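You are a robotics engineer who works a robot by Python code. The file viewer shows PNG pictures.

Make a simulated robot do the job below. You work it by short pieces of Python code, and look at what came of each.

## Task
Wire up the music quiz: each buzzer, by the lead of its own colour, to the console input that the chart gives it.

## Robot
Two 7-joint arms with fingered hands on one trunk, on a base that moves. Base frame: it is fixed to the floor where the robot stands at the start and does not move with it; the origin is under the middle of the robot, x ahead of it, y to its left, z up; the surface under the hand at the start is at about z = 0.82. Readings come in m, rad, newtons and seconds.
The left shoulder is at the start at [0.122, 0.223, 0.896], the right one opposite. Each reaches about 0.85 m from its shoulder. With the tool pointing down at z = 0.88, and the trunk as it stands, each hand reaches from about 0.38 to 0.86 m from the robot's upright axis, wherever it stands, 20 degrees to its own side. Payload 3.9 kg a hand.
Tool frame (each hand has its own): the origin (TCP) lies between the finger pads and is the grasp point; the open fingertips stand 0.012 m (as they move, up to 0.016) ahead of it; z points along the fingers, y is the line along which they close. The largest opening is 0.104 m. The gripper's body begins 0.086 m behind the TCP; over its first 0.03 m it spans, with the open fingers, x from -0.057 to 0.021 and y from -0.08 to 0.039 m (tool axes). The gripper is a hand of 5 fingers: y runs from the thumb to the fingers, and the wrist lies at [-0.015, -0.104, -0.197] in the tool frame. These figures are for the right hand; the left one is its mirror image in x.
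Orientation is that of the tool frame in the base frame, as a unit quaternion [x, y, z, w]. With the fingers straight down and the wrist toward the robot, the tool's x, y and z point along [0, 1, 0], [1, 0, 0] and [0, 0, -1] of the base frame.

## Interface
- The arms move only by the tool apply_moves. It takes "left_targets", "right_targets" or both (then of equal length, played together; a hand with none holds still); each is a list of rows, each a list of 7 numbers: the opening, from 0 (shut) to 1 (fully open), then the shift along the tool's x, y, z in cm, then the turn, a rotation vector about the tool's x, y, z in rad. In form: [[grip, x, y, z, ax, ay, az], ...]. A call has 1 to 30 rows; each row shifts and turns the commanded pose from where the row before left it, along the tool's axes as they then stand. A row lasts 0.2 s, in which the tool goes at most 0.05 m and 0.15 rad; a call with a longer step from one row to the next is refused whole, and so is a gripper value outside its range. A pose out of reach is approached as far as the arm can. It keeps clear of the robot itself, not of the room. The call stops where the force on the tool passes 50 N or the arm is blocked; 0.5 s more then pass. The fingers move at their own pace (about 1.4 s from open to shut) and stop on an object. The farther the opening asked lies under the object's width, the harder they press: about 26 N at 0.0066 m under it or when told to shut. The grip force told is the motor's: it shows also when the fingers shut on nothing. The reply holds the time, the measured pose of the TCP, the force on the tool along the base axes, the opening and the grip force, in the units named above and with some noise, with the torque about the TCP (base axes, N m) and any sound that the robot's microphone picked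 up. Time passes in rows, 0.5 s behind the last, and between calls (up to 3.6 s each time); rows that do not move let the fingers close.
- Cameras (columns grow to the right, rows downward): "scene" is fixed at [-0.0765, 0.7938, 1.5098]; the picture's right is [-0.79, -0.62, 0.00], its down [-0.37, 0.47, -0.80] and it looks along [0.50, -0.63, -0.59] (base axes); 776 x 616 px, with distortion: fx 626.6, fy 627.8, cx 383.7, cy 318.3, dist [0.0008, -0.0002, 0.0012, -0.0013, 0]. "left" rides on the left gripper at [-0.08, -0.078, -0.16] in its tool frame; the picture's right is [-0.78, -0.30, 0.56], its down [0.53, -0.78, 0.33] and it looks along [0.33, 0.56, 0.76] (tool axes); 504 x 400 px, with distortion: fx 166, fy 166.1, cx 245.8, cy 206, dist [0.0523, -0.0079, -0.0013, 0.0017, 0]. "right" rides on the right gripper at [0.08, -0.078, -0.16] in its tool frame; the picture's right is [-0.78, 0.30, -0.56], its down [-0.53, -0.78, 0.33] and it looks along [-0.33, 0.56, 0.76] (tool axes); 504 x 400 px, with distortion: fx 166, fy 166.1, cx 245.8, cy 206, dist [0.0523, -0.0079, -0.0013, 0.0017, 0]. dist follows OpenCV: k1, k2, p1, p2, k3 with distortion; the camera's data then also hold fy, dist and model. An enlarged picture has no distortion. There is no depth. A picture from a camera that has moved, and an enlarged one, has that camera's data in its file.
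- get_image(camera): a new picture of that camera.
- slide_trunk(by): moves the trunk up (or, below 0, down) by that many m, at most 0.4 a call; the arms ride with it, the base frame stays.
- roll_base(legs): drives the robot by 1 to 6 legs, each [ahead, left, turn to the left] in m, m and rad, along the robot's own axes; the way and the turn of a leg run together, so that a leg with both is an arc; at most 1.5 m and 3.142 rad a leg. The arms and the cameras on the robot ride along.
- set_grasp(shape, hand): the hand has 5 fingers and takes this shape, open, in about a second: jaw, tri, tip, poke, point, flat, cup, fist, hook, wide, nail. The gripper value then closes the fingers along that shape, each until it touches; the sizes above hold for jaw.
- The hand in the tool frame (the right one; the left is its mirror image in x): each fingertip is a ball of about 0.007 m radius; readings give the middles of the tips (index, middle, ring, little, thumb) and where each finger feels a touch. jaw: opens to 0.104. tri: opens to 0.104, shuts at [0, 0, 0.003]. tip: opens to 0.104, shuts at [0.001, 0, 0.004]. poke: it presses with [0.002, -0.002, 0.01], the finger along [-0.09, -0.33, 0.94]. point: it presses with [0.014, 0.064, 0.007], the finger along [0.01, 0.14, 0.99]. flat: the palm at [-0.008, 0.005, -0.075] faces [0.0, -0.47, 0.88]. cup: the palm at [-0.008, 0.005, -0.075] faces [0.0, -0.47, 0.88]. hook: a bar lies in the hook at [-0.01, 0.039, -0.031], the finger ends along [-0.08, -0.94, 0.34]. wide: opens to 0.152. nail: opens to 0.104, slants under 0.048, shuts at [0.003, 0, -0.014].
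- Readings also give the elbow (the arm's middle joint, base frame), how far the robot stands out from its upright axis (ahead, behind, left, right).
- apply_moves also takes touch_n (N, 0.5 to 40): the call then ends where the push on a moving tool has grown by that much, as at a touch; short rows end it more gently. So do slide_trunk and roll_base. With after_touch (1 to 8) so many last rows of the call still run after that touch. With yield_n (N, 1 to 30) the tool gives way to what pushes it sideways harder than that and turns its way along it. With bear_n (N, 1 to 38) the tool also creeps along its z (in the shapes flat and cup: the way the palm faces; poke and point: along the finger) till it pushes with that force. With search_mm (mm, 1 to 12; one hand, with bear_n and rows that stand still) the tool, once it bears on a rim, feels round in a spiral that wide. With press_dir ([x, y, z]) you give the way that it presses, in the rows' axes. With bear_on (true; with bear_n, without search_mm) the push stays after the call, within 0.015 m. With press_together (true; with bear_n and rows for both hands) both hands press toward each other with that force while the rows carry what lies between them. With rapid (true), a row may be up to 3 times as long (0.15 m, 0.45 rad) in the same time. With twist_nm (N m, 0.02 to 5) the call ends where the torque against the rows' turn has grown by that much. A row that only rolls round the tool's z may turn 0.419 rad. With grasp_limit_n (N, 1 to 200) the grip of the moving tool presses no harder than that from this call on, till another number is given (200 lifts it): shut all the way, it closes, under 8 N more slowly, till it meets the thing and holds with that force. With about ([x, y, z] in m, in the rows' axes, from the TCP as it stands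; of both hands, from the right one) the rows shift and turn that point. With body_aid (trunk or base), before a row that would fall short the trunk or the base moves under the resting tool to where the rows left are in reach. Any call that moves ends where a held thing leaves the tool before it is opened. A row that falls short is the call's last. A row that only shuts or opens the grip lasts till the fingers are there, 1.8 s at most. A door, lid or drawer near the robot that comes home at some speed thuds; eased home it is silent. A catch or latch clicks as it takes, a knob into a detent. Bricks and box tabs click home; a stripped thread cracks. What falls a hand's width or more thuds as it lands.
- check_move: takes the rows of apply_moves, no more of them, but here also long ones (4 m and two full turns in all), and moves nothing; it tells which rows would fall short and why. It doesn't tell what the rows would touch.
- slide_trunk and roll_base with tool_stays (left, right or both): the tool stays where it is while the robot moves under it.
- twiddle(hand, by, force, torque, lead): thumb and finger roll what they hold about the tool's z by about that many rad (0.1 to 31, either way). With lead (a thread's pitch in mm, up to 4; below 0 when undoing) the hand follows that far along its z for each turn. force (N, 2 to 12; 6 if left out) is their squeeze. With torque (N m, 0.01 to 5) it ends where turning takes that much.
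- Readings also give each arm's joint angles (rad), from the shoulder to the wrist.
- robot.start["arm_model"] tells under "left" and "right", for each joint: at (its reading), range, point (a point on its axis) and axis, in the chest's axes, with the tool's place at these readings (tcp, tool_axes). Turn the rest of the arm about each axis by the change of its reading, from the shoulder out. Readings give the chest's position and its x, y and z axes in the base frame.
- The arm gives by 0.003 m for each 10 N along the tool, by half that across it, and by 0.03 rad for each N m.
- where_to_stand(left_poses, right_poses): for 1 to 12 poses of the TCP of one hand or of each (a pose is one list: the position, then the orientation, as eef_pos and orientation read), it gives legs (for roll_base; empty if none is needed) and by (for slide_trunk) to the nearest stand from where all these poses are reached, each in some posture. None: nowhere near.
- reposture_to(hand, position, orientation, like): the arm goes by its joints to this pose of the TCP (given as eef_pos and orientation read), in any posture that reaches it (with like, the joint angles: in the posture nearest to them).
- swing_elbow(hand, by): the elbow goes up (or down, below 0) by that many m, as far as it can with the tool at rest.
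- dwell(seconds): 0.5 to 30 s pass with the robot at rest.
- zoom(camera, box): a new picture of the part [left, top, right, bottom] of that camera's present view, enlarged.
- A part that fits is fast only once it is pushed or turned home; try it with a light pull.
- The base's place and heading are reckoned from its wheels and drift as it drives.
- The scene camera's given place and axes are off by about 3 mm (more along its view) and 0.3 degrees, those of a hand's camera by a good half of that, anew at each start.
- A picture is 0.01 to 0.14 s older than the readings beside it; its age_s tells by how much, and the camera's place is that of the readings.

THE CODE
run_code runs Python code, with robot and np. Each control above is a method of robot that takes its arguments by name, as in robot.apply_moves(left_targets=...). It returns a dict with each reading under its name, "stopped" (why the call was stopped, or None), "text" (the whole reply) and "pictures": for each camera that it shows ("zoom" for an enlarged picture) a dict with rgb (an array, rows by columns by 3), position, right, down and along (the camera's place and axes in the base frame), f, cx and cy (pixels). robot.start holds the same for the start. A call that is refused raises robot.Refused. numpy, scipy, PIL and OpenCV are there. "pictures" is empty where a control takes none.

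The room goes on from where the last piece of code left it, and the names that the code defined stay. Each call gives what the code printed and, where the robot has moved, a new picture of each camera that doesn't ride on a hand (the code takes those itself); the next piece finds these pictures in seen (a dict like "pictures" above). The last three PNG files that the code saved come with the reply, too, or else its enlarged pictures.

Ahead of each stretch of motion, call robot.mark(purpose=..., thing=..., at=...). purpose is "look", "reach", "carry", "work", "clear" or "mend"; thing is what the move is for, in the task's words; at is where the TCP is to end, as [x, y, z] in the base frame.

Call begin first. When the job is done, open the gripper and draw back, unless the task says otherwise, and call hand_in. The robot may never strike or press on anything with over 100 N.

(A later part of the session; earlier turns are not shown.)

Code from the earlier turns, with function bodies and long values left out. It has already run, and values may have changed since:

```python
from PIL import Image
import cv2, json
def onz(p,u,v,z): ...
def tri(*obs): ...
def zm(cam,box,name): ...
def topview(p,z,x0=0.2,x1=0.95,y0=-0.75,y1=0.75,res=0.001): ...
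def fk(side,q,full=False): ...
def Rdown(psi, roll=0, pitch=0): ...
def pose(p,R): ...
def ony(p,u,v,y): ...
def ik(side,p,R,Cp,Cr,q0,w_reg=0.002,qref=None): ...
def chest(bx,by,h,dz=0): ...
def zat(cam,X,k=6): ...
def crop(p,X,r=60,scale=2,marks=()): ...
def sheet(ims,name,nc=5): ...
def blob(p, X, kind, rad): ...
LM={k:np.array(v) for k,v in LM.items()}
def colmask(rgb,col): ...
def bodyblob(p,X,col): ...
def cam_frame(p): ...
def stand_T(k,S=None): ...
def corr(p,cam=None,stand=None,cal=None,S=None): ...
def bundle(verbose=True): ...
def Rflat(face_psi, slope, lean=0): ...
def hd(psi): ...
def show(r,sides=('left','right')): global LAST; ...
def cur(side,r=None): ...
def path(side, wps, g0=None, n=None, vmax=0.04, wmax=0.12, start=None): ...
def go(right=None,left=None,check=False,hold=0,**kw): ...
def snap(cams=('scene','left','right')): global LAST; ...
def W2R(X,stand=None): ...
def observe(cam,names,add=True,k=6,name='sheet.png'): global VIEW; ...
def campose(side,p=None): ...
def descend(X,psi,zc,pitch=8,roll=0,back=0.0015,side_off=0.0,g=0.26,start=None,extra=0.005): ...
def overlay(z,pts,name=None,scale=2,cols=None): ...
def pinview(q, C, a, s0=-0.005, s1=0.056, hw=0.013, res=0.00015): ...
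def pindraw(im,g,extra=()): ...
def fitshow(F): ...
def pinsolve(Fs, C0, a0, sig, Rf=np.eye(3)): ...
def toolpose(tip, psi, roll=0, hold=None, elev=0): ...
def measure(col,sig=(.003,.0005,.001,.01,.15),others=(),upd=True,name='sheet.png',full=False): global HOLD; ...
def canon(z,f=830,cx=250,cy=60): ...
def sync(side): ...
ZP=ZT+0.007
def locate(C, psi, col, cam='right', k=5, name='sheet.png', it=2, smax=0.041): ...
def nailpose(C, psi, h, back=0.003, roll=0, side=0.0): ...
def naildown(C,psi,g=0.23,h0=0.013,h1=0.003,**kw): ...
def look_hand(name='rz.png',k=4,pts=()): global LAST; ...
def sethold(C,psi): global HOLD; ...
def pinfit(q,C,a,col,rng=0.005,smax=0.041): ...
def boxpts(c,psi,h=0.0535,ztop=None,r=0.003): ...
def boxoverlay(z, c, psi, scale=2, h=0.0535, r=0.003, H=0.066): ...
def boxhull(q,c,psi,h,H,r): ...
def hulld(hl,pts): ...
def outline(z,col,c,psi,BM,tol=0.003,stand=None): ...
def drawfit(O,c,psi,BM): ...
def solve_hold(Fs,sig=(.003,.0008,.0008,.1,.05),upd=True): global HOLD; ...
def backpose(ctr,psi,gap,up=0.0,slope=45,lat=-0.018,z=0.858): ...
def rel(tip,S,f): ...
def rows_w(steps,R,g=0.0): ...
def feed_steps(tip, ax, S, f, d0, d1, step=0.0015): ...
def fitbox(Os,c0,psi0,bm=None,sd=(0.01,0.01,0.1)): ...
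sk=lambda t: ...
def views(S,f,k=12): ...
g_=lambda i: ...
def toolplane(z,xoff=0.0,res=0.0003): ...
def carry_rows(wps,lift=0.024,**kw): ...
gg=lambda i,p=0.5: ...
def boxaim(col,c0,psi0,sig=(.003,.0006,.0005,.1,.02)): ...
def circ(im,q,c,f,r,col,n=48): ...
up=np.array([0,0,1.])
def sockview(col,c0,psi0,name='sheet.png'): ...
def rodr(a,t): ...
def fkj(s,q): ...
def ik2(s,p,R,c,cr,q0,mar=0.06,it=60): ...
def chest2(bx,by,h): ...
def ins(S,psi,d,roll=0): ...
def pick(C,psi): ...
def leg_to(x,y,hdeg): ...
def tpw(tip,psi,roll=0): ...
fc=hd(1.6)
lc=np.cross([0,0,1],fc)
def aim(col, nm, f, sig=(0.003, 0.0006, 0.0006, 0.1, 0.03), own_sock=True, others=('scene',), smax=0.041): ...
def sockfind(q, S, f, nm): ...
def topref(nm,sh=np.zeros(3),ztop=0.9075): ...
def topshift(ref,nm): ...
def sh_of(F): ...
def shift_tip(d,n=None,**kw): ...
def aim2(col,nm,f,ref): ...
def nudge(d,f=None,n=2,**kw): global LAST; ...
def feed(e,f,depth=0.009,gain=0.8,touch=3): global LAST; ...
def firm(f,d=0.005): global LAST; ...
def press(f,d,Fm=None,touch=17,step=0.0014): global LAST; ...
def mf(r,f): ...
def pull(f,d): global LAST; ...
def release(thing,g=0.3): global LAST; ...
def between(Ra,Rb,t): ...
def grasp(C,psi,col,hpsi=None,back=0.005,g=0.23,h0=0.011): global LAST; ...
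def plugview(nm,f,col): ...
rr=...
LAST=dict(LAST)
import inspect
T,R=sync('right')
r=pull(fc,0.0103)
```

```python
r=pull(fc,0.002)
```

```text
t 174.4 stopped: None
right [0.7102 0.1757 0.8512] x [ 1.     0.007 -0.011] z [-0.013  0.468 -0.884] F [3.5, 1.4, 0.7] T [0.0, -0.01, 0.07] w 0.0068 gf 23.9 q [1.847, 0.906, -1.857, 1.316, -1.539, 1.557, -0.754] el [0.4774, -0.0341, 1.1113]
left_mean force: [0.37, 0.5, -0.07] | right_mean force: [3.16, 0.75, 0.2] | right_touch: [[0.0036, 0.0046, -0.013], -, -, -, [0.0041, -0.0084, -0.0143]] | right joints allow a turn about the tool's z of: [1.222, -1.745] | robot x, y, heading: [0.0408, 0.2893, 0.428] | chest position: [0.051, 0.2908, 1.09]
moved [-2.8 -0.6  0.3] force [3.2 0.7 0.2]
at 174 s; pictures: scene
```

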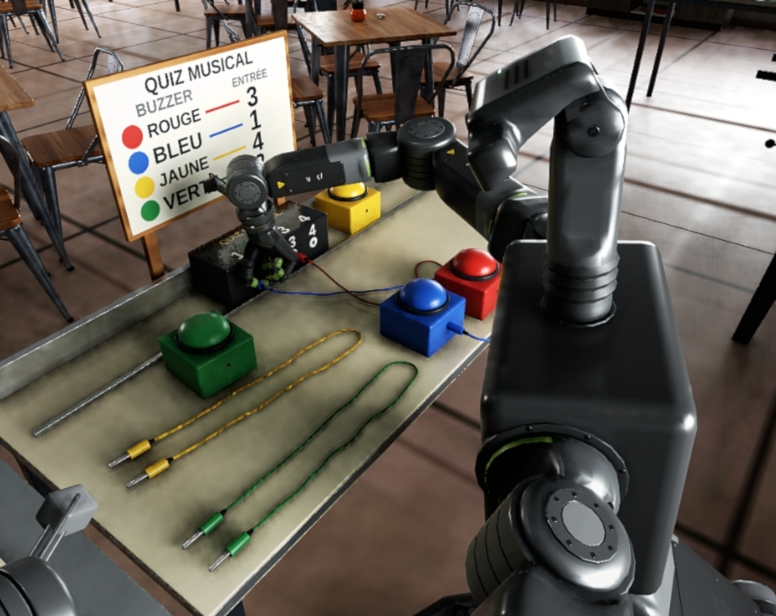

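```python
snap()
yB,psB=locate(np.array([0.53,0.535,ZP]),85,'y',cam='scene',k=8,name='a.png',it=3)
yA,psA=locate(np.array([0.58,0.53,ZP]),85,'y',cam='scene',k=8,name='b.png',it=3)
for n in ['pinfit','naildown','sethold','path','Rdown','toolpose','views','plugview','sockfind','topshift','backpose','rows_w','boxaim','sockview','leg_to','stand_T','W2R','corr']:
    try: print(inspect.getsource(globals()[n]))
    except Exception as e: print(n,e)
```

```text
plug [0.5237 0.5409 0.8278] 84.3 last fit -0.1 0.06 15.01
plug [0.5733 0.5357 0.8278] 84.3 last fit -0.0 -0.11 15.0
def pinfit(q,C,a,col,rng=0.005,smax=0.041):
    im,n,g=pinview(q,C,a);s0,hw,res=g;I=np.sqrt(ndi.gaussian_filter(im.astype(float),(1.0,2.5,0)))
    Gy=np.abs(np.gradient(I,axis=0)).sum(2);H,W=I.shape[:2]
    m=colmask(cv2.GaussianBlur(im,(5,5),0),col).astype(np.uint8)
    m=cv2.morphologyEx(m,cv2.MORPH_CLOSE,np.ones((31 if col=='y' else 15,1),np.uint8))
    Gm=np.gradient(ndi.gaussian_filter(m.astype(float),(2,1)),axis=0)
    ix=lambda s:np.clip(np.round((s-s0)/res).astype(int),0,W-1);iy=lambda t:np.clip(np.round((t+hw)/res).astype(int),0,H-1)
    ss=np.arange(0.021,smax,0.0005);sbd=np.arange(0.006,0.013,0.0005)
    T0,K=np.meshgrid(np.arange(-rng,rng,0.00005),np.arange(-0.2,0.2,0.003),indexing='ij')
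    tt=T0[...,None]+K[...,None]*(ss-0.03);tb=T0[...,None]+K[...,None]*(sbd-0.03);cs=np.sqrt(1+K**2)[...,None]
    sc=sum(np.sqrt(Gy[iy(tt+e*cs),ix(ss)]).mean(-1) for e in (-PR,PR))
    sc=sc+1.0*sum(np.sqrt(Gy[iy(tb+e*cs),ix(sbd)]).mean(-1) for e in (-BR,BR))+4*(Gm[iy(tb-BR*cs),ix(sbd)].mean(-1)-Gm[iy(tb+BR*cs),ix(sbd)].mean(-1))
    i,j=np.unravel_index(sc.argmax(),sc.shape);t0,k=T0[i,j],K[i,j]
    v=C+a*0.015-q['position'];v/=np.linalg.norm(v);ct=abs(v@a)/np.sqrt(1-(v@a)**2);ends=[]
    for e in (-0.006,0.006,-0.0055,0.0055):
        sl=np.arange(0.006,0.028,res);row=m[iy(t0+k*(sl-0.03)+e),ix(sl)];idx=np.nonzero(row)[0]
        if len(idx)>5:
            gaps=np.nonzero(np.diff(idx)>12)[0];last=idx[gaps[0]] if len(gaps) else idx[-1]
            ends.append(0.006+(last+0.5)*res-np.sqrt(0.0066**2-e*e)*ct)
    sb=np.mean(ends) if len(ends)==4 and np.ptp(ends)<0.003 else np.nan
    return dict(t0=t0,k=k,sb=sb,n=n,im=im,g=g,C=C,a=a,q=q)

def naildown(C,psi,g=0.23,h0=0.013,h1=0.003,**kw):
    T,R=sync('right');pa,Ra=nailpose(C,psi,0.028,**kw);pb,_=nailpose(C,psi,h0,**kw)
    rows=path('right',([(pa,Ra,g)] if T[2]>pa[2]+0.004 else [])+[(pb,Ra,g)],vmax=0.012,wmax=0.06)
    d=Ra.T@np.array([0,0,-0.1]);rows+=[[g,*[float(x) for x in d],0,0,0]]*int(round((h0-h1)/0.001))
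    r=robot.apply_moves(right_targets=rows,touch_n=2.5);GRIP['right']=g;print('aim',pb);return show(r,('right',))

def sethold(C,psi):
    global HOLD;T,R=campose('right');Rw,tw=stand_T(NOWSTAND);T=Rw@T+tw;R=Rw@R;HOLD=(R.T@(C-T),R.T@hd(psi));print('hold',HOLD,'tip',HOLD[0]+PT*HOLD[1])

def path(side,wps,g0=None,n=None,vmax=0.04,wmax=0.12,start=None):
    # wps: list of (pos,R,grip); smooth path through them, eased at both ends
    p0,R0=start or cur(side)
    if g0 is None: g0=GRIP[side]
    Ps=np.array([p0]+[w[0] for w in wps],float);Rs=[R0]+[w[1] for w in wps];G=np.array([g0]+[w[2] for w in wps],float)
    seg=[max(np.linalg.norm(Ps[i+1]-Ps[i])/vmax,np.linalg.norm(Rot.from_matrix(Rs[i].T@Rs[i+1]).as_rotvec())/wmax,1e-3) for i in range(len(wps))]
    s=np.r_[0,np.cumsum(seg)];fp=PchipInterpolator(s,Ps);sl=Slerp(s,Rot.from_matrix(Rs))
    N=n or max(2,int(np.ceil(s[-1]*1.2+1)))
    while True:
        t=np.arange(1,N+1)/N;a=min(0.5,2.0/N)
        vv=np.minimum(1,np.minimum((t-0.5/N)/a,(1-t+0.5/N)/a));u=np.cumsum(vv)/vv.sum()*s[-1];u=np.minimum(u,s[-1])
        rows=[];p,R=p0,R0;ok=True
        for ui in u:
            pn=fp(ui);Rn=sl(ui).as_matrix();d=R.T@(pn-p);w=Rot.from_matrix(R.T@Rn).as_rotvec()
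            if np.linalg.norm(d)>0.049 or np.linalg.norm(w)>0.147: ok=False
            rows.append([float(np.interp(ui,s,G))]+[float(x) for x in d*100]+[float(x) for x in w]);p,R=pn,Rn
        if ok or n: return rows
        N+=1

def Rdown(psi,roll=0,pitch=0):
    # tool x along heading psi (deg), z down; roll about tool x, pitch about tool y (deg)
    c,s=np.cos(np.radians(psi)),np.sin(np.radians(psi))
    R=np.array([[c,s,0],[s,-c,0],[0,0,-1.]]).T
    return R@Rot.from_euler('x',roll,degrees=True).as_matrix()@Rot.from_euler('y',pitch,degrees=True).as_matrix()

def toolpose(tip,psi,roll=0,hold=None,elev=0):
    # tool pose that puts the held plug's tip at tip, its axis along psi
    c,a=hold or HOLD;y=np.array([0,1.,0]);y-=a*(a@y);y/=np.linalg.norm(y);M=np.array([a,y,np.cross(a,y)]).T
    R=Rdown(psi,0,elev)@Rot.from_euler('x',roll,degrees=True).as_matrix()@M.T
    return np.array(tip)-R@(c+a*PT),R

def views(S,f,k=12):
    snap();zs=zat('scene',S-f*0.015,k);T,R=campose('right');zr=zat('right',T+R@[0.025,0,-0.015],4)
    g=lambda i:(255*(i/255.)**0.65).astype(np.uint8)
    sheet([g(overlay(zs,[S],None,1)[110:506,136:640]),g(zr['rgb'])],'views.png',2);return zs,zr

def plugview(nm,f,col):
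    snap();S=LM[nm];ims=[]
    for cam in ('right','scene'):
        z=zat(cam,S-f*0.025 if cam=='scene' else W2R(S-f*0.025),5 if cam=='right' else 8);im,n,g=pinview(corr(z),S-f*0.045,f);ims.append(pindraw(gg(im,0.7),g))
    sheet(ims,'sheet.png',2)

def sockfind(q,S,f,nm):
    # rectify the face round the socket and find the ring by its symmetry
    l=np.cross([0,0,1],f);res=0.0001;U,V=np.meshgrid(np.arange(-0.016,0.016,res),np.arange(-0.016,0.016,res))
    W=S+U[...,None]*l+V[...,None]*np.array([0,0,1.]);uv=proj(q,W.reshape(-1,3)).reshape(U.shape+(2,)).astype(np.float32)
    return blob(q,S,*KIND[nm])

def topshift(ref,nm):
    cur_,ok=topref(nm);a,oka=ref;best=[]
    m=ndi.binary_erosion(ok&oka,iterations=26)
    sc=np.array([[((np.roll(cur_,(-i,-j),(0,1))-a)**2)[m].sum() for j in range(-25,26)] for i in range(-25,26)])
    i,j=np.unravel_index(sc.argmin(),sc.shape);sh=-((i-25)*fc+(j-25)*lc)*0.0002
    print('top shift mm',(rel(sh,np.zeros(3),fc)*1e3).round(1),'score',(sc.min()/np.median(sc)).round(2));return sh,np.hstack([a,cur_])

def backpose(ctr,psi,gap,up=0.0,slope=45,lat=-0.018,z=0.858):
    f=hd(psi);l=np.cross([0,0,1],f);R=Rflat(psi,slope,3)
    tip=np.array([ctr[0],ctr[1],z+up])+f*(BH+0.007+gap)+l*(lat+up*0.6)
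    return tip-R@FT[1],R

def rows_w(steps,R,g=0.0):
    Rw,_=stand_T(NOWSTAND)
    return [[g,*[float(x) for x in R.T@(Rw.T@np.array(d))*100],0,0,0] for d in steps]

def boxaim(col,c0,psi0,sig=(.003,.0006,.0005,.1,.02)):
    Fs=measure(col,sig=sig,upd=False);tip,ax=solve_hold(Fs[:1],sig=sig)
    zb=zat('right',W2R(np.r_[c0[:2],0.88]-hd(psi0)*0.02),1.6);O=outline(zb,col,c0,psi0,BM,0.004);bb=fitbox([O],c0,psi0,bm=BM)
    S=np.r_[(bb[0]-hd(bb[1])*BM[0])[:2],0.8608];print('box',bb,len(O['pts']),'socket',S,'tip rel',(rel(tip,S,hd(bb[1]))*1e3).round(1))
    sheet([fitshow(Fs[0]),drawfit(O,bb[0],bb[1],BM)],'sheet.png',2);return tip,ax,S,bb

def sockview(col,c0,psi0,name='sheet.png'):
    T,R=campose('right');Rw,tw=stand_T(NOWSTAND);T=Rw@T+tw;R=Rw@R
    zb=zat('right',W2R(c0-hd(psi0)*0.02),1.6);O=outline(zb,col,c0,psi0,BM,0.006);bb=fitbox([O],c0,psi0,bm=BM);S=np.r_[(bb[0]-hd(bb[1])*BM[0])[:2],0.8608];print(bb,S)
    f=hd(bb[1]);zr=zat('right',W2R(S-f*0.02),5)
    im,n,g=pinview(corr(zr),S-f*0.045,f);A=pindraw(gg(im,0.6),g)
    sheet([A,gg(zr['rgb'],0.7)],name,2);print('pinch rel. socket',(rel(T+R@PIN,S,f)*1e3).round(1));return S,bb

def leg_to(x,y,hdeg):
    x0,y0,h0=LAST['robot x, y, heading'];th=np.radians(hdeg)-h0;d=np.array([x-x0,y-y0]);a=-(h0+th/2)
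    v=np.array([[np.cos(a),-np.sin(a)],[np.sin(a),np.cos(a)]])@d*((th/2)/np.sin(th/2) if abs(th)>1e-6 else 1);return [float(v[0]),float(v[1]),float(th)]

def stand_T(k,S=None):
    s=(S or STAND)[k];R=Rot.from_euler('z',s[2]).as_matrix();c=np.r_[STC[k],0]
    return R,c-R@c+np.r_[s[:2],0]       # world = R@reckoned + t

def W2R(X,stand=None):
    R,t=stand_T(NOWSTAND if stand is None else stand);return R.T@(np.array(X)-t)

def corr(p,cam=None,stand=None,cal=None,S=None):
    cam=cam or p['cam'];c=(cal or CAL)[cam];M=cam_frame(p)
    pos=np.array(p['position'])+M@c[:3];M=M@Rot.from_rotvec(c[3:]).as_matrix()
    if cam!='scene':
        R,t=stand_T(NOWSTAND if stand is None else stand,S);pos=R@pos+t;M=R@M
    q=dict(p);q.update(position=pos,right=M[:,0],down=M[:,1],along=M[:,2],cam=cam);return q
at 174 s; pictures: a.png, b.png
```

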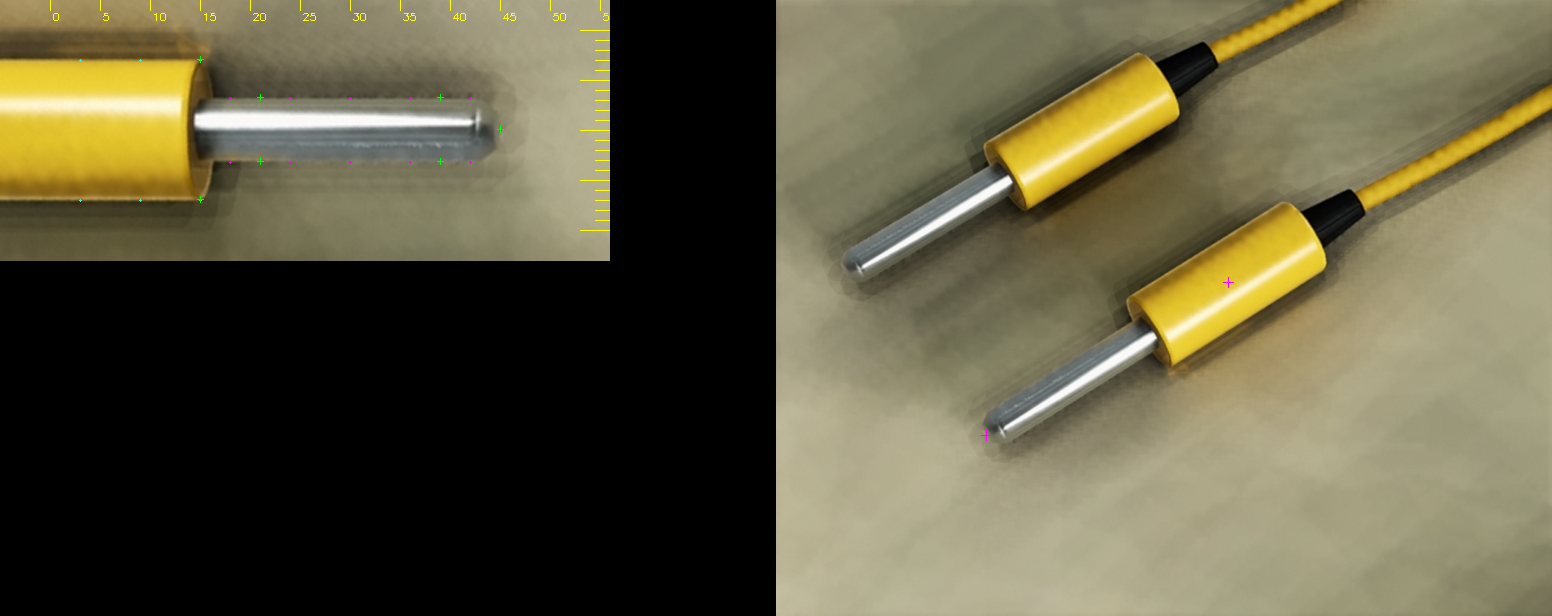

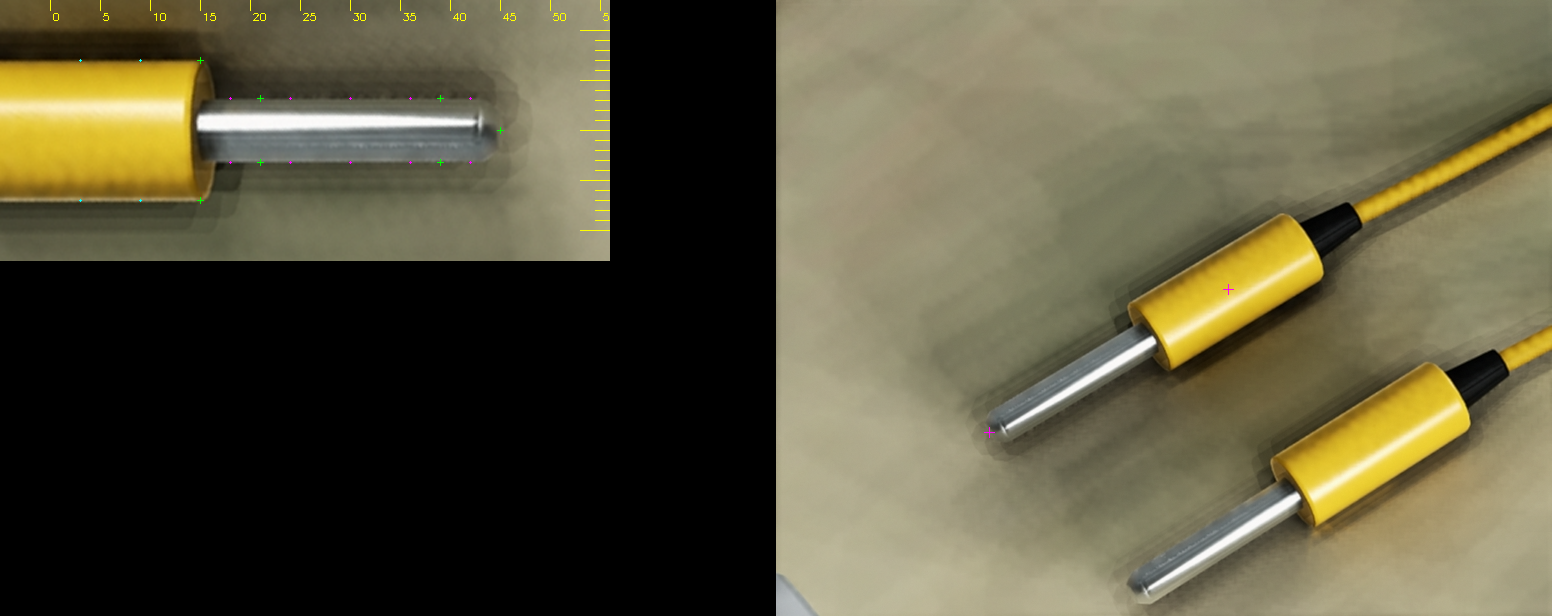

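```python
T0,R0=sync('right');w0=(T0-R0[:,2]*0.03-R0[:,0]*0.01,R0,0.3)
pa,Ra=nailpose(yB,psB,0.055)
def wp_(w0): return [w0,(np.array([0.64,0.19,0.945]),between(R0,Ra,0.2),0.27),(np.array([0.535,0.37,0.955]),between(R0,Ra,0.65),0.23),(pa+[0,-0.02,0.03],between(R0,Ra,0.96),0.23),(pa,Ra,0.23)]
r=go(right=wp_(w0),check=True)
ok='fall short' not in r['text'] or 'no row' in r['text'].lower()
print(ok)
```

```text
18 rows: every row is in reach
right fingertips at the last pose, as now bent (base frame): [[0.532, 0.538, 0.876], [0.518, 0.528, 0.92], [0.515, 0.511, 0.927], [0.513, 0.5, 0.933], [0.51, 0.542, 0.878]]
True
at 174 s; pictures: scene
```

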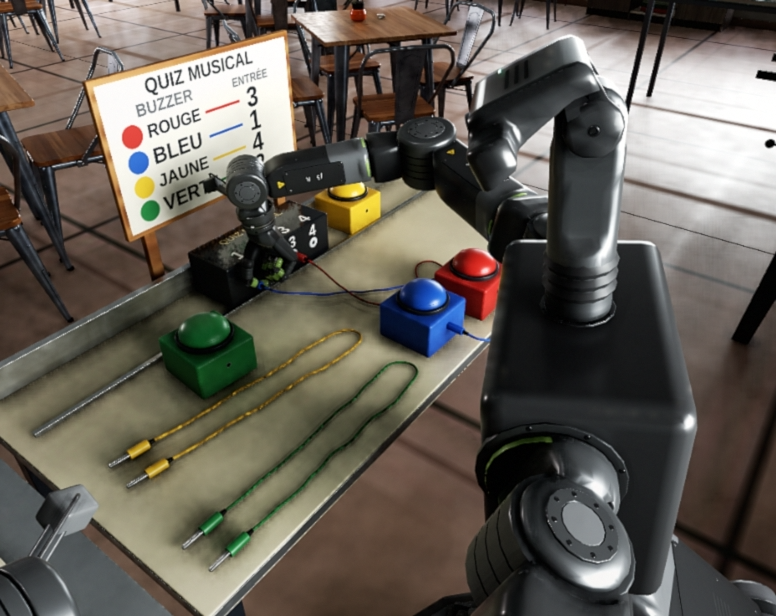

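```python
w0=release('blue lead')
robot.mark(purpose='reach',thing='yellow lead',at=[float(x) for x in nailpose(yB,psB,0.006)[0]])
r=go(right=wp_(w0),hold=1)
LAST=dict(LAST);sync('right');snap()
C,psi=locate(yB,psB,'y',it=3)
zz=zat('scene',LM['c1']-fc*0.02+lc*-0.05,4);sheet([gg(zz['rgb'],0.7)],'a.png',1)
```

```text
t 176.8 stopped: None
left_mean force: [-0.04, 0.11, -0.08] | right_mean force: [0.59, 0.02, 0.31] | right joints allow a turn about the tool's z of: [1.222, -1.745] | robot x, y, heading: [0.0409, 0.2892, 0.428] | chest position: [0.0504, 0.2906, 1.09]
t 181.4 stopped: None
right [0.5182 0.536  0.8632] x [0.102 0.995 0.006] z [-0.003  0.006 -1.   ] F [1.2, 0.1, -0.1] T [0.0, 0.03, 0.0] w 0.0248 gf 0.2 q [1.913, 0.042, -1.885, 1.52, -1.93, 1.546, -1.103] el [0.4706, 0.2398, 1.1426]
right joints allow a turn about the tool's z of: [1.396, -1.571] | robot x, y, heading: [0.0409, 0.2893, 0.428] | chest position: [0.0512, 0.2926, 1.0855]
plug [0.5261 0.5388 0.8278] 82.1 last fit -0.0 -0.11 14.96
at 181 s; pictures: scene, sheet.png, a.png
```

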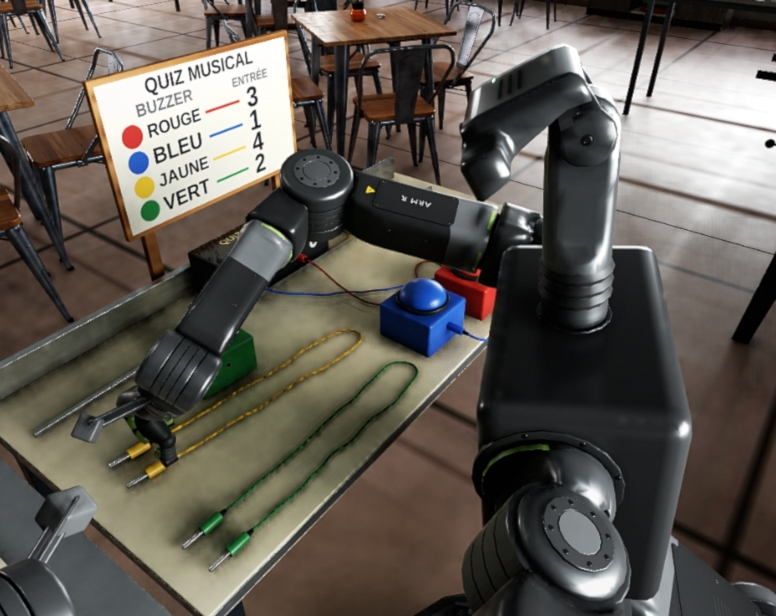

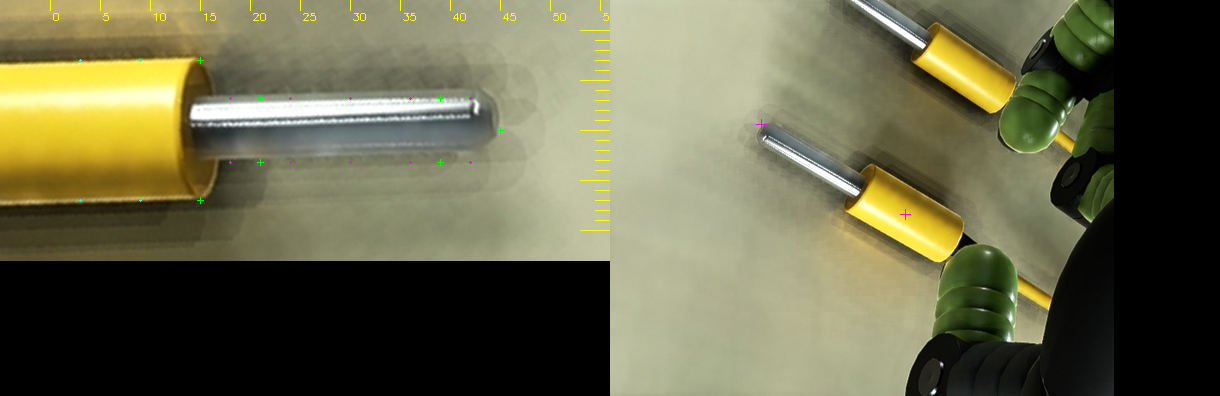

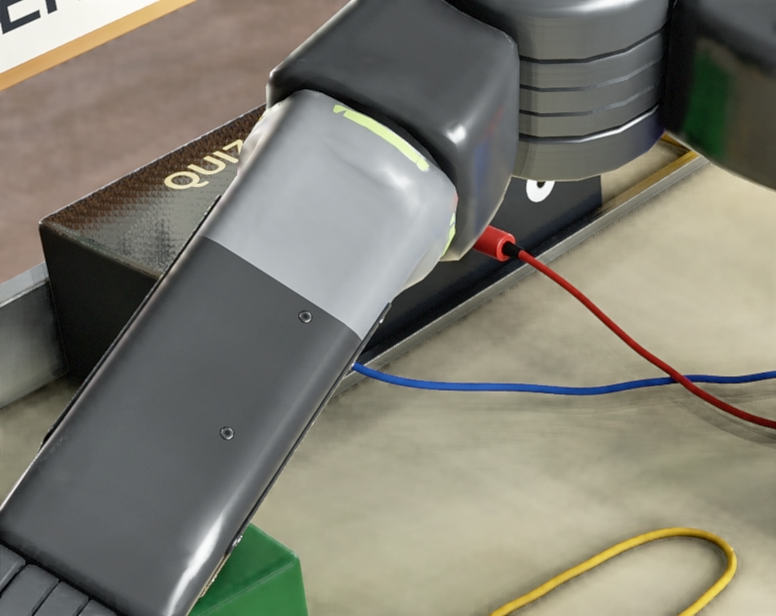

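```python
psi=84.0
res=grasp(C,psi,'y')
```

```text
aim [0.5224 0.5317 0.8175]
t 185.6 stopped: stopped in row 14 (right hand): the force on the tool changed by as much as was asked; the commanded pose now lies on the row's line, as far along as the tool got
right [0.5248 0.5316 0.8136] x [ 0.102  0.995 -0.001] z [ 0.004 -0.002 -1.   ] F [-0.4, 0.2, 1.5] T [0.01, -0.01, 0.0] w 0.0244 gf 0.1 q [1.833, 0.037, -1.951, 1.501, -2.005, 1.492, -1.065] el [0.4748, 0.2478, 1.1166]
right_touch: [[0.0056, 0.0152, -0.0075], -, -, -, -] | right joints allow a turn about the tool's z of: [1.396, -1.396] | robot x, y, heading: [0.0409, 0.2892, 0.428] | chest position: [0.0511, 0.2926, 1.0855] | stopped in row 14 (right hand): the force on the tool changed by as much as was asked; the commanded pose now lies on the row's line, as far along as the tool got
t 187.8 stopped: None
right [0.5231 0.5311 0.814 ] x [ 0.103  0.995 -0.003] z [ 0.003 -0.003 -1.   ] F [0.5, -1.0, 3.2] T [0.06, -0.05, 0.01] w 0.0095 gf 5.0 q [1.833, 0.035, -1.951, 1.503, -2.005, 1.494, -1.061] el [0.4748, 0.2478, 1.1166]
left_mean force: [-0.1, 0.14, -0.3] | right_mean force: [0.08, -1.21, 3.31] | right_touch: [[0.0041, 0.0099, -0.0103], -, -, -, [0.0026, -0.0077, -0.0153]] | right joints allow a turn about the tool's z of: [1.396, -1.396] | robot x, y, heading: [0.0409, 0.2892, 0.428] | chest position: [0.0508, 0.2922, 1.0855]
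[0.5238 0.5295 0.8134] [0.0039, 0.0107, -0.0137] [0.003, -0.0142, -0.0149]
plug [0.5261 0.538  0.8278] 84.8 last fit -0.1 0.06 14.79
hold (array([ 0.0087, -0.0019, -0.0145]), array([ 0.9999, -0.0116, -0.0007])) tip [ 0.0537 -0.0025 -0.0145]
at 188 s; pictures: scene, sheet.png
```

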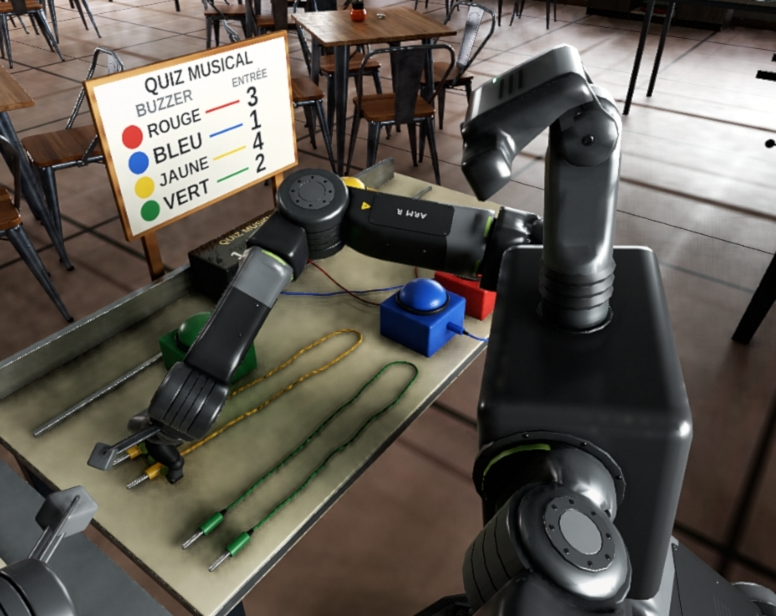

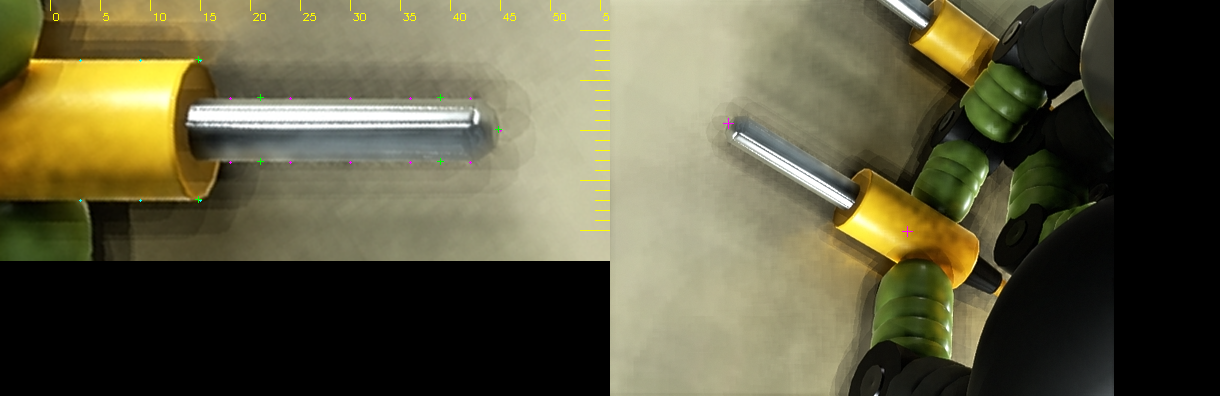

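```python
T0,R0=sync('right')
pe,Re=tpw(LM['c4']-fc*0.05,1.6,28);print(pe)
W=[(T0+[0,0,0.02],R0,0),(np.array([0.512,0.46,0.92]),between(R0,Re,0.15),0),(np.array([0.525,0.26,0.965]),between(R0,Re,0.55),0),(np.array([0.585,0.04,0.93]),between(R0,Re,0.93),0),(pe+[-0.01,0,0.02],Re,0),(pe,Re,0)]
rows=path('right',W,vmax=0.027,wmax=0.09);print(len(rows))
r=go(right=W,check=True,vmax=0.03,wmax=0.09)
```

```text
[ 0.6359 -0.0059  0.8477]
32
29 rows: every row is in reach
right fingertips at the last pose, as now bent (base frame): [[0.639, -0.02, 0.853], [0.627, -0.028, 0.897], [0.611, -0.029, 0.904], [0.599, -0.032, 0.91], [0.638, 0.001, 0.865]]
at 188 s; pictures: scene
```

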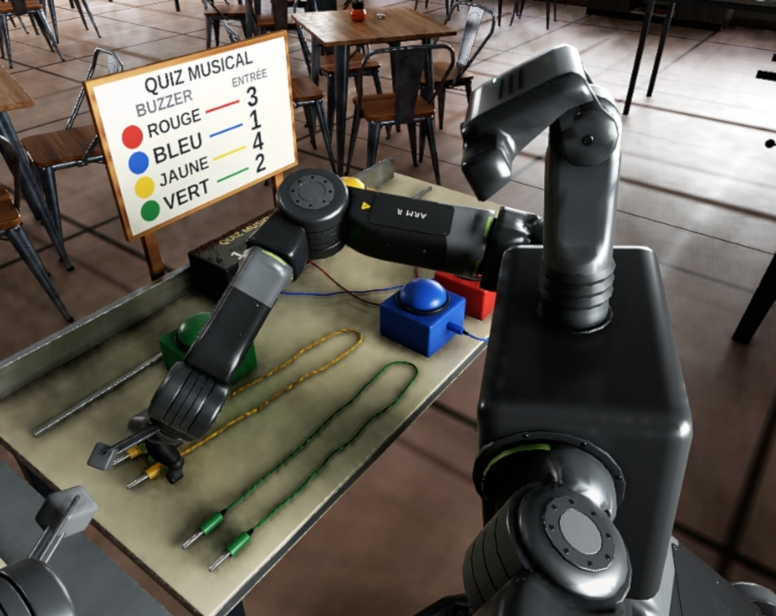

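```python
robot.mark(purpose='carry',thing='yellow lead',at=[float(x) for x in pe+fc*0.045])
r=go(right=W,vmax=0.03,wmax=0.09,hold=1,grasp_limit_n=6.5)
LAST=dict(LAST);sync('right')
Fs=aim('y','c4',fc)
```

```text
t 194.9 stopped: None
right [ 0.6348 -0.0031  0.8451] x [ 1.     0.016 -0.015] z [-0.02   0.464 -0.886] F [-0.6, 0.3, -0.1] T [0.0, 0.0, -0.02] w 0.0088 gf 6.5 q [1.97, 1.447, -1.902, 1.658, -1.667, 1.611, -0.953] el [0.3664, -0.162, 1.09]
right_touch: [[0.0029, 0.0059, -0.0138], -, -, -, [0.0033, -0.0082, -0.0142]] | right joints allow a turn about the tool's z of: [4.363, -1.745] | robot x, y, heading: [0.0409, 0.2892, 0.428] | chest position: [0.0516, 0.2902, 1.085]
right socket shift mm [0.2 0.3 0. ]
right t0 0.25 k 0.06 sb 15.23 n [-0.   -1.   -0.01]
scene socket shift mm [ 0.4  0.4 -0.1]
scene t0 -0.85 k 2.81 sb nan n [ 0.   -0.62  0.79]
at 195 s; pictures: scene, sheet.png
```

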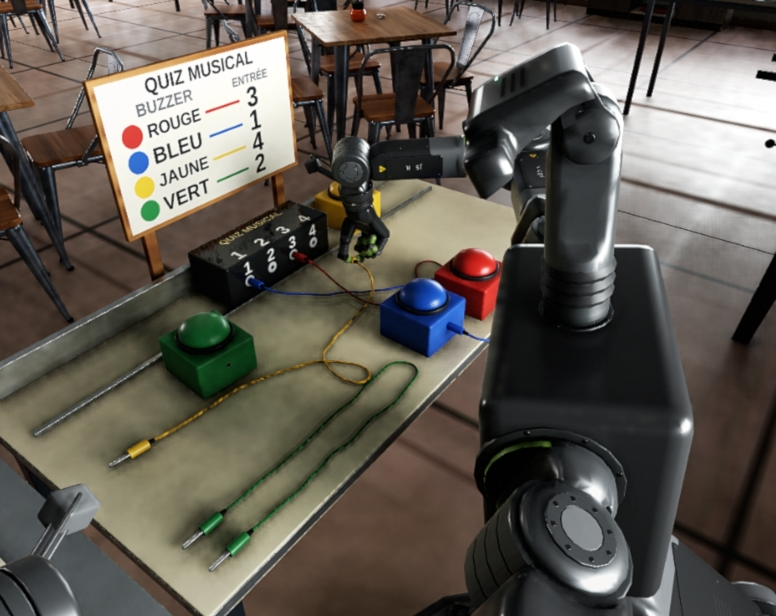

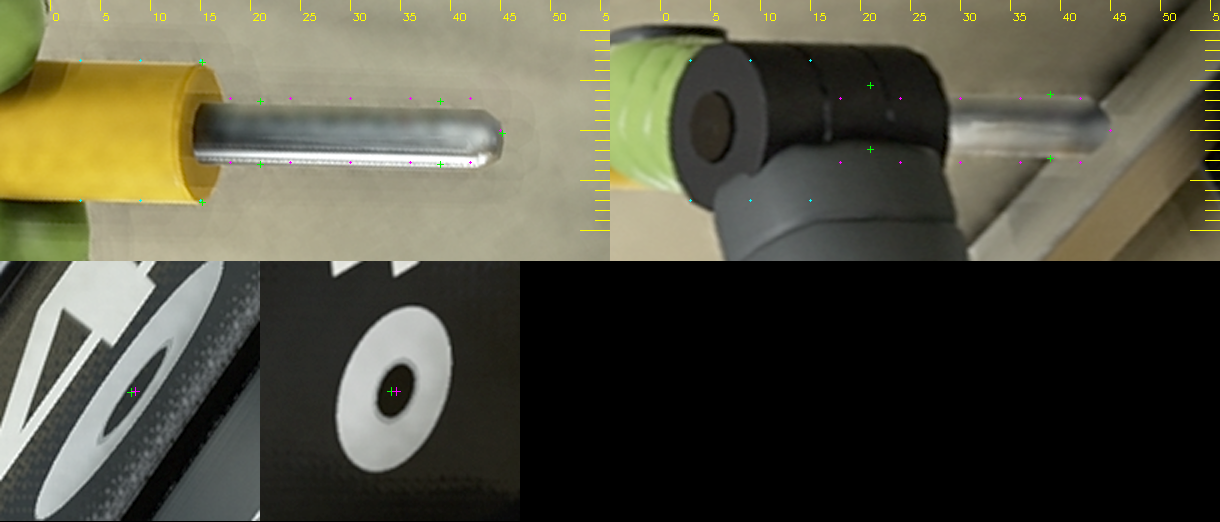

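```python
def prof(Fs,ss=((0.020,0.024),(0.037,0.041))):
    ims=[]
    for F in Fs:
        s0,hw,res=F['g'];im=F['im'][50:210,int((0.012-s0)/res):int((0.048-s0)/res)]
        im=cv2.resize(im,None,fx=2,fy=3,interpolation=cv2.INTER_CUBIC).copy()
        for t in range(-7,8):
            y=int(round(((t*1e-3+hw)/res-50+0.5)*3))
            for x0 in (0,160,360,560):
                cv2.line(im,(x0,y),(x0+(14 if t%5==0 else 7),y),(255,0,255),1)
            cv2.putText(im,str(t),(685,y+4),0,0.4,(0,255,255),1)
        ims.append(im)
    sheet(ims,'prof.png',2)
prof(Fs)
```

```text
at 195 s; pictures: prof.png
```

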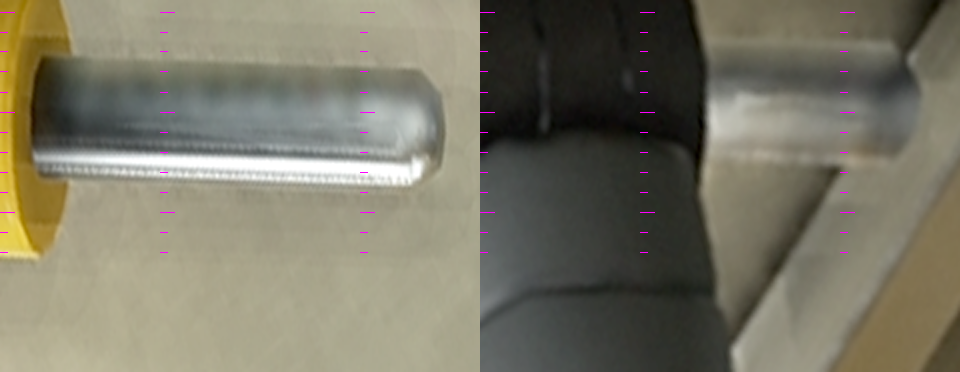

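```python
Fs[0].update(t0=0.00063,k=0.02);Fs[1].update(t0=-0.00038,k=0.0)
REF=topref('c4',sh_of(Fs[0]))
tip,ax=solve_hold(Fs,sig=(.003,.003,.003,.05,.03))
print(rel(tip,LM['c4'],fc)*1e3)
Image.fromarray((REF[0]*255).astype(np.uint8)).save('a.png')
```

```text
hold [ 0.0087 -0.0016 -0.014 ] [0.9999 0.012  0.003 ] tip(tool) [ 0.0537 -0.0011 -0.0139] tip(world) [ 0.6919 -0.0084  0.8581] yaw,elev [ 0.3 -1.2]
[-51.2569   1.5717  -3.1821]
at 195 s; pictures: a.png
```

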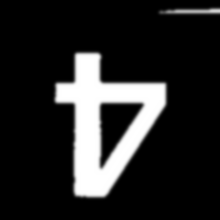

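```python
sync('right');p,Rn=tpw(LM['c4']-fc*0.005,1.6,28)
r=go(right=[(p,Rn,0)],vmax=0.011,hold=1);LAST=dict(LAST);sync('right')
Fs=aim2('y','c4',fc,REF);prof(Fs)
```

```text
t 196.7 stopped: None
right [ 0.6822 -0.0056  0.8488] x [0.999 0.042 0.006] z [-0.014  0.475 -0.88 ] F [0.6, -0.4, 0.3] T [-0.02, 0.0, -0.04] w 0.0087 gf 6.4 q [2.005, 1.333, -1.976, 1.457, -1.625, 1.536, -1.07] el [0.3956, -0.1435, 1.1018]
right_touch: [[0.0032, 0.0058, -0.0141], -, -, -, [0.0025, -0.0081, -0.0156]] | right joints allow a turn about the tool's z of: [1.222, -1.571] | robot x, y, heading: [0.0409, 0.2892, 0.428] | chest position: [0.0519, 0.2903, 1.0848]
right t0 -1.25 k -2.52 sb 14.47 n [ 0.01 -1.   -0.01]
scene socket not found
scene t0 -0.0 k 0.57 sb nan n [ 0.   -0.62  0.79]
top shift mm [2.  0.6 0. ] score 0.01
at 197 s; pictures: scene, sheet.png, prof.png
```

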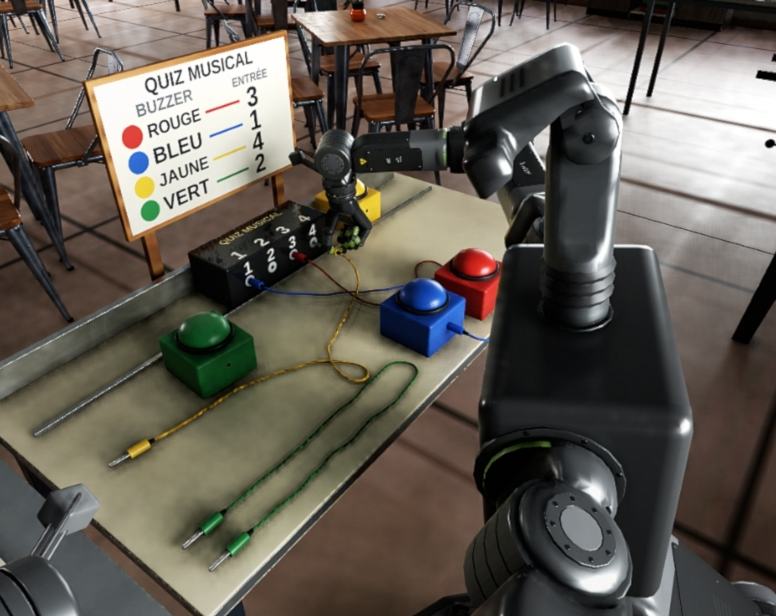

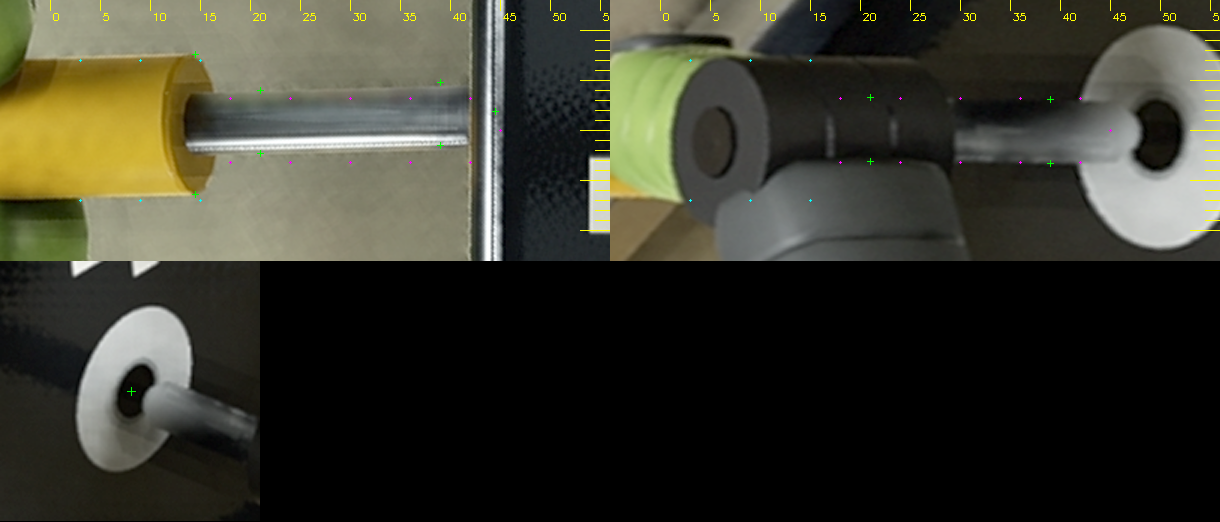

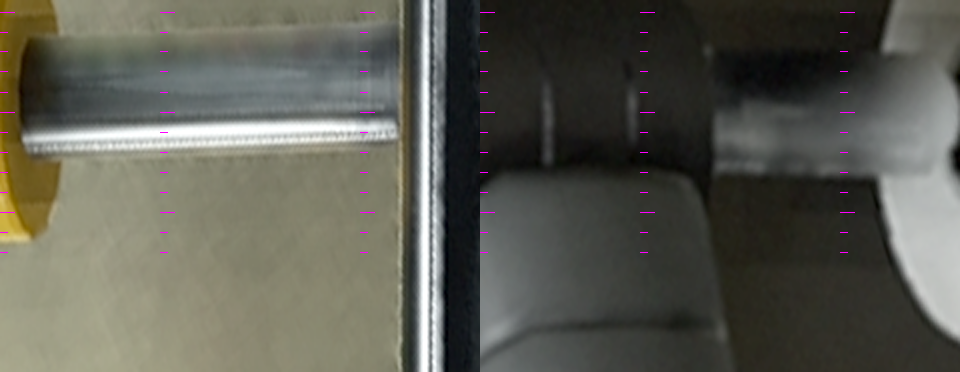

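```python
Fs[0].update(t0=-0.00104,k=-0.029);Fs[1].update(t0=0.00005,k=0.0)
Fs[1]['q']['position']=Fs[1]['q']['position']+(fc*0.4+lc*0.4-up*0.1)*1e-3
tip,ax=solve_hold(Fs,sig=(.003,.003,.003,.05,.03))
e=rel(tip,LM['c4'],fc)*1e3;print(e)
```

```text
hold [ 0.0084 -0.0019 -0.0141] [ 0.9998 -0.0215 -0.0017] tip(tool) [ 0.0534 -0.0029 -0.0142] tip(world) [ 0.7378 -0.0074  0.8622] yaw,elev [3.5 1.2]
[-5.3507  1.3681  0.8904]
at 197 s; pictures: none, as the robot has not moved
```

```python
def feed2(e,f,back=(0,0),depth=0.009,gain=1.0,touch=3):
    l=np.cross([0,0,1],f);T,R=sync('right');gap=-e[0]*1e-3
    st=[(-l*e[1]-up*e[2])*1e-3*gain+f*min(0.0005,gap/3),f*0];d=-gap+min(0.0005,gap/3)
    while d<0.003: st.append(f*0.001);d+=0.001
    n=int(np.ceil((depth-d)/0.0015))
    st+=[f*0.0015+(l*back[0]+up*back[1])*1e-3/n]*n
    r=show(robot.apply_moves(right_targets=rows_w(st,R),touch_n=touch),('right',));global LAST;LAST=dict(LAST);print('moved',(rel(sync('right')[0],T,f)*1e3).round(1));return r
robot.mark(purpose='work',thing='yellow lead',at=[float(x) for x in sync('right')[0]+fc*0.035])
r=feed2(e,fc,back=(1.2,0.5),gain=0.9)
plugview('c4',fc,'y')
```

```text
t 200.0 stopped: None
right [ 0.6962 -0.0046  0.8483] x [0.999 0.041 0.008] z [-0.012  0.473 -0.881] F [-1.2, -1.2, 0.6] T [0.0, -0.04, -0.03] w 0.0087 gf 6.4 q [1.984, 1.29, -1.97, 1.382, -1.609, 1.522, -1.101] el [0.404, -0.1343, 1.1015]
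right_touch: [[0.0024, 0.0062, -0.0139], -, -, -, [0.0021, -0.0083, -0.0143]] | right joints allow a turn about the tool's z of: [1.047, -1.571] | robot x, y, heading: [0.0408, 0.2892, 0.428] | chest position: [0.0517, 0.2902, 1.0848]
moved [15.9 -0.5 -0.4]
at 200 s; pictures: scene, sheet.png
```

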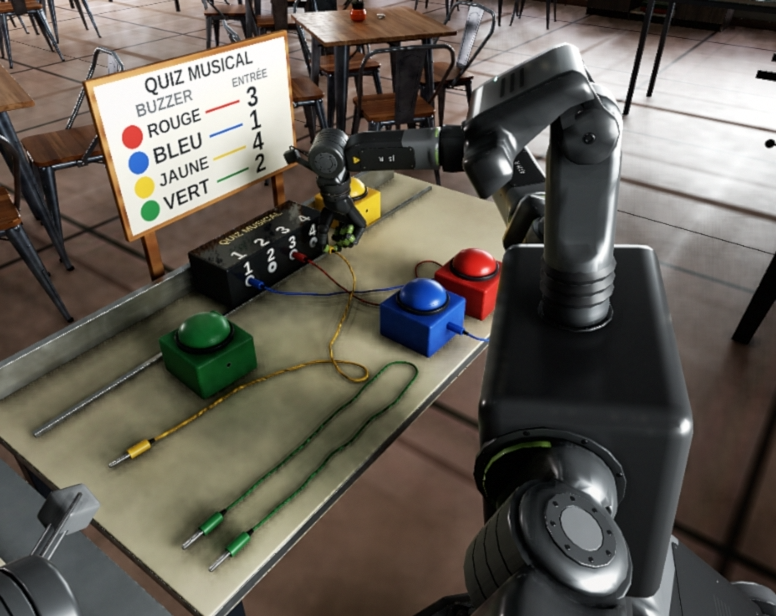

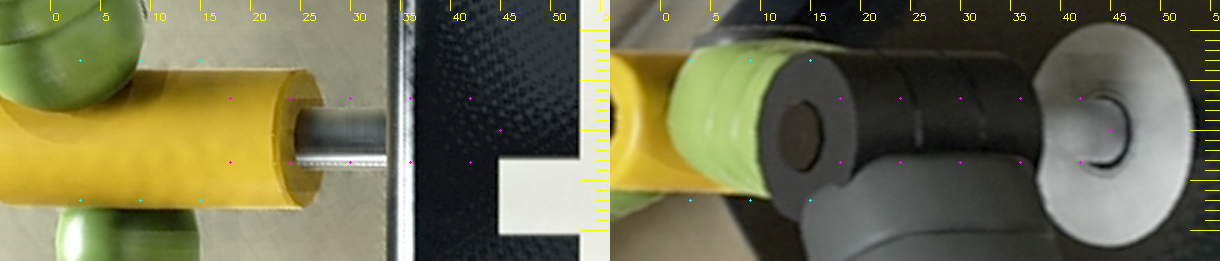

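```python
Fm=firm(fc)
```

```text
t 201.8 stopped: None
right [ 0.7009 -0.0051  0.8491] x [0.999 0.039 0.008] z [-0.012  0.473 -0.881] F [-2.2, -1.2, -0.6] T [0.02, 0.0, -0.07] w 0.0076 gf 23.8 q [1.977, 1.276, -1.969, 1.356, -1.606, 1.518, -1.112] el [0.4094, -0.133, 1.1036]
left_mean force: [-0.67, -0.13, -0.53] | right_mean force: [-2.68, -0.98, -0.55] | right_touch: [[0.0031, 0.005, -0.014], -, -, -, [0.0013, -0.0081, -0.0149]] | right joints allow a turn about the tool's z of: [1.047, -1.571] | robot x, y, heading: [0.0409, 0.2892, 0.428] | chest position: [0.0516, 0.2901, 1.0848]
moved [ 4.4 -0.5  1.1] force (in,left,up) [-2.7 -0.9 -0.6]
at 202 s; pictures: scene
```

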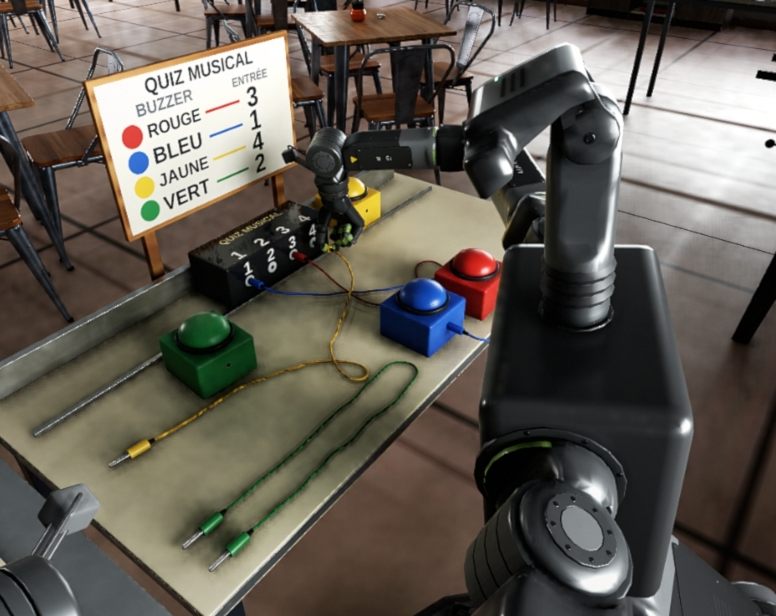

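```python
r=press(fc,0.0225,Fm,touch=17)
```

```text
t 205.8 stopped: None
right [ 0.7188 -0.0043  0.8491] x [0.999 0.039 0.01 ] z [-0.01   0.473 -0.881] F [-11.7, -0.3, -0.1] T [0.01, -0.12, -0.14] w 0.0064 gf 24.5 q [1.95, 1.218, -1.958, 1.25, -1.583, 1.504, -1.159] el [0.4217, -0.1155, 1.1037]
left_mean force: [0.13, -0.07, -0.01] | right_mean force: [-11.33, -0.17, 1.01] | right_touch: [[0.0026, 0.0059, -0.0138], -, -, -, [0.0001, -0.0082, -0.0151]] | right joints allow a turn about the tool's z of: [0.873, -1.571] | robot x, y, heading: [0.0409, 0.2893, 0.428] | chest position: [0.0492, 0.2903, 1.0845] | heard: snap
moved [17.8  0.3 -0.3]
at 206 s; pictures: scene
```

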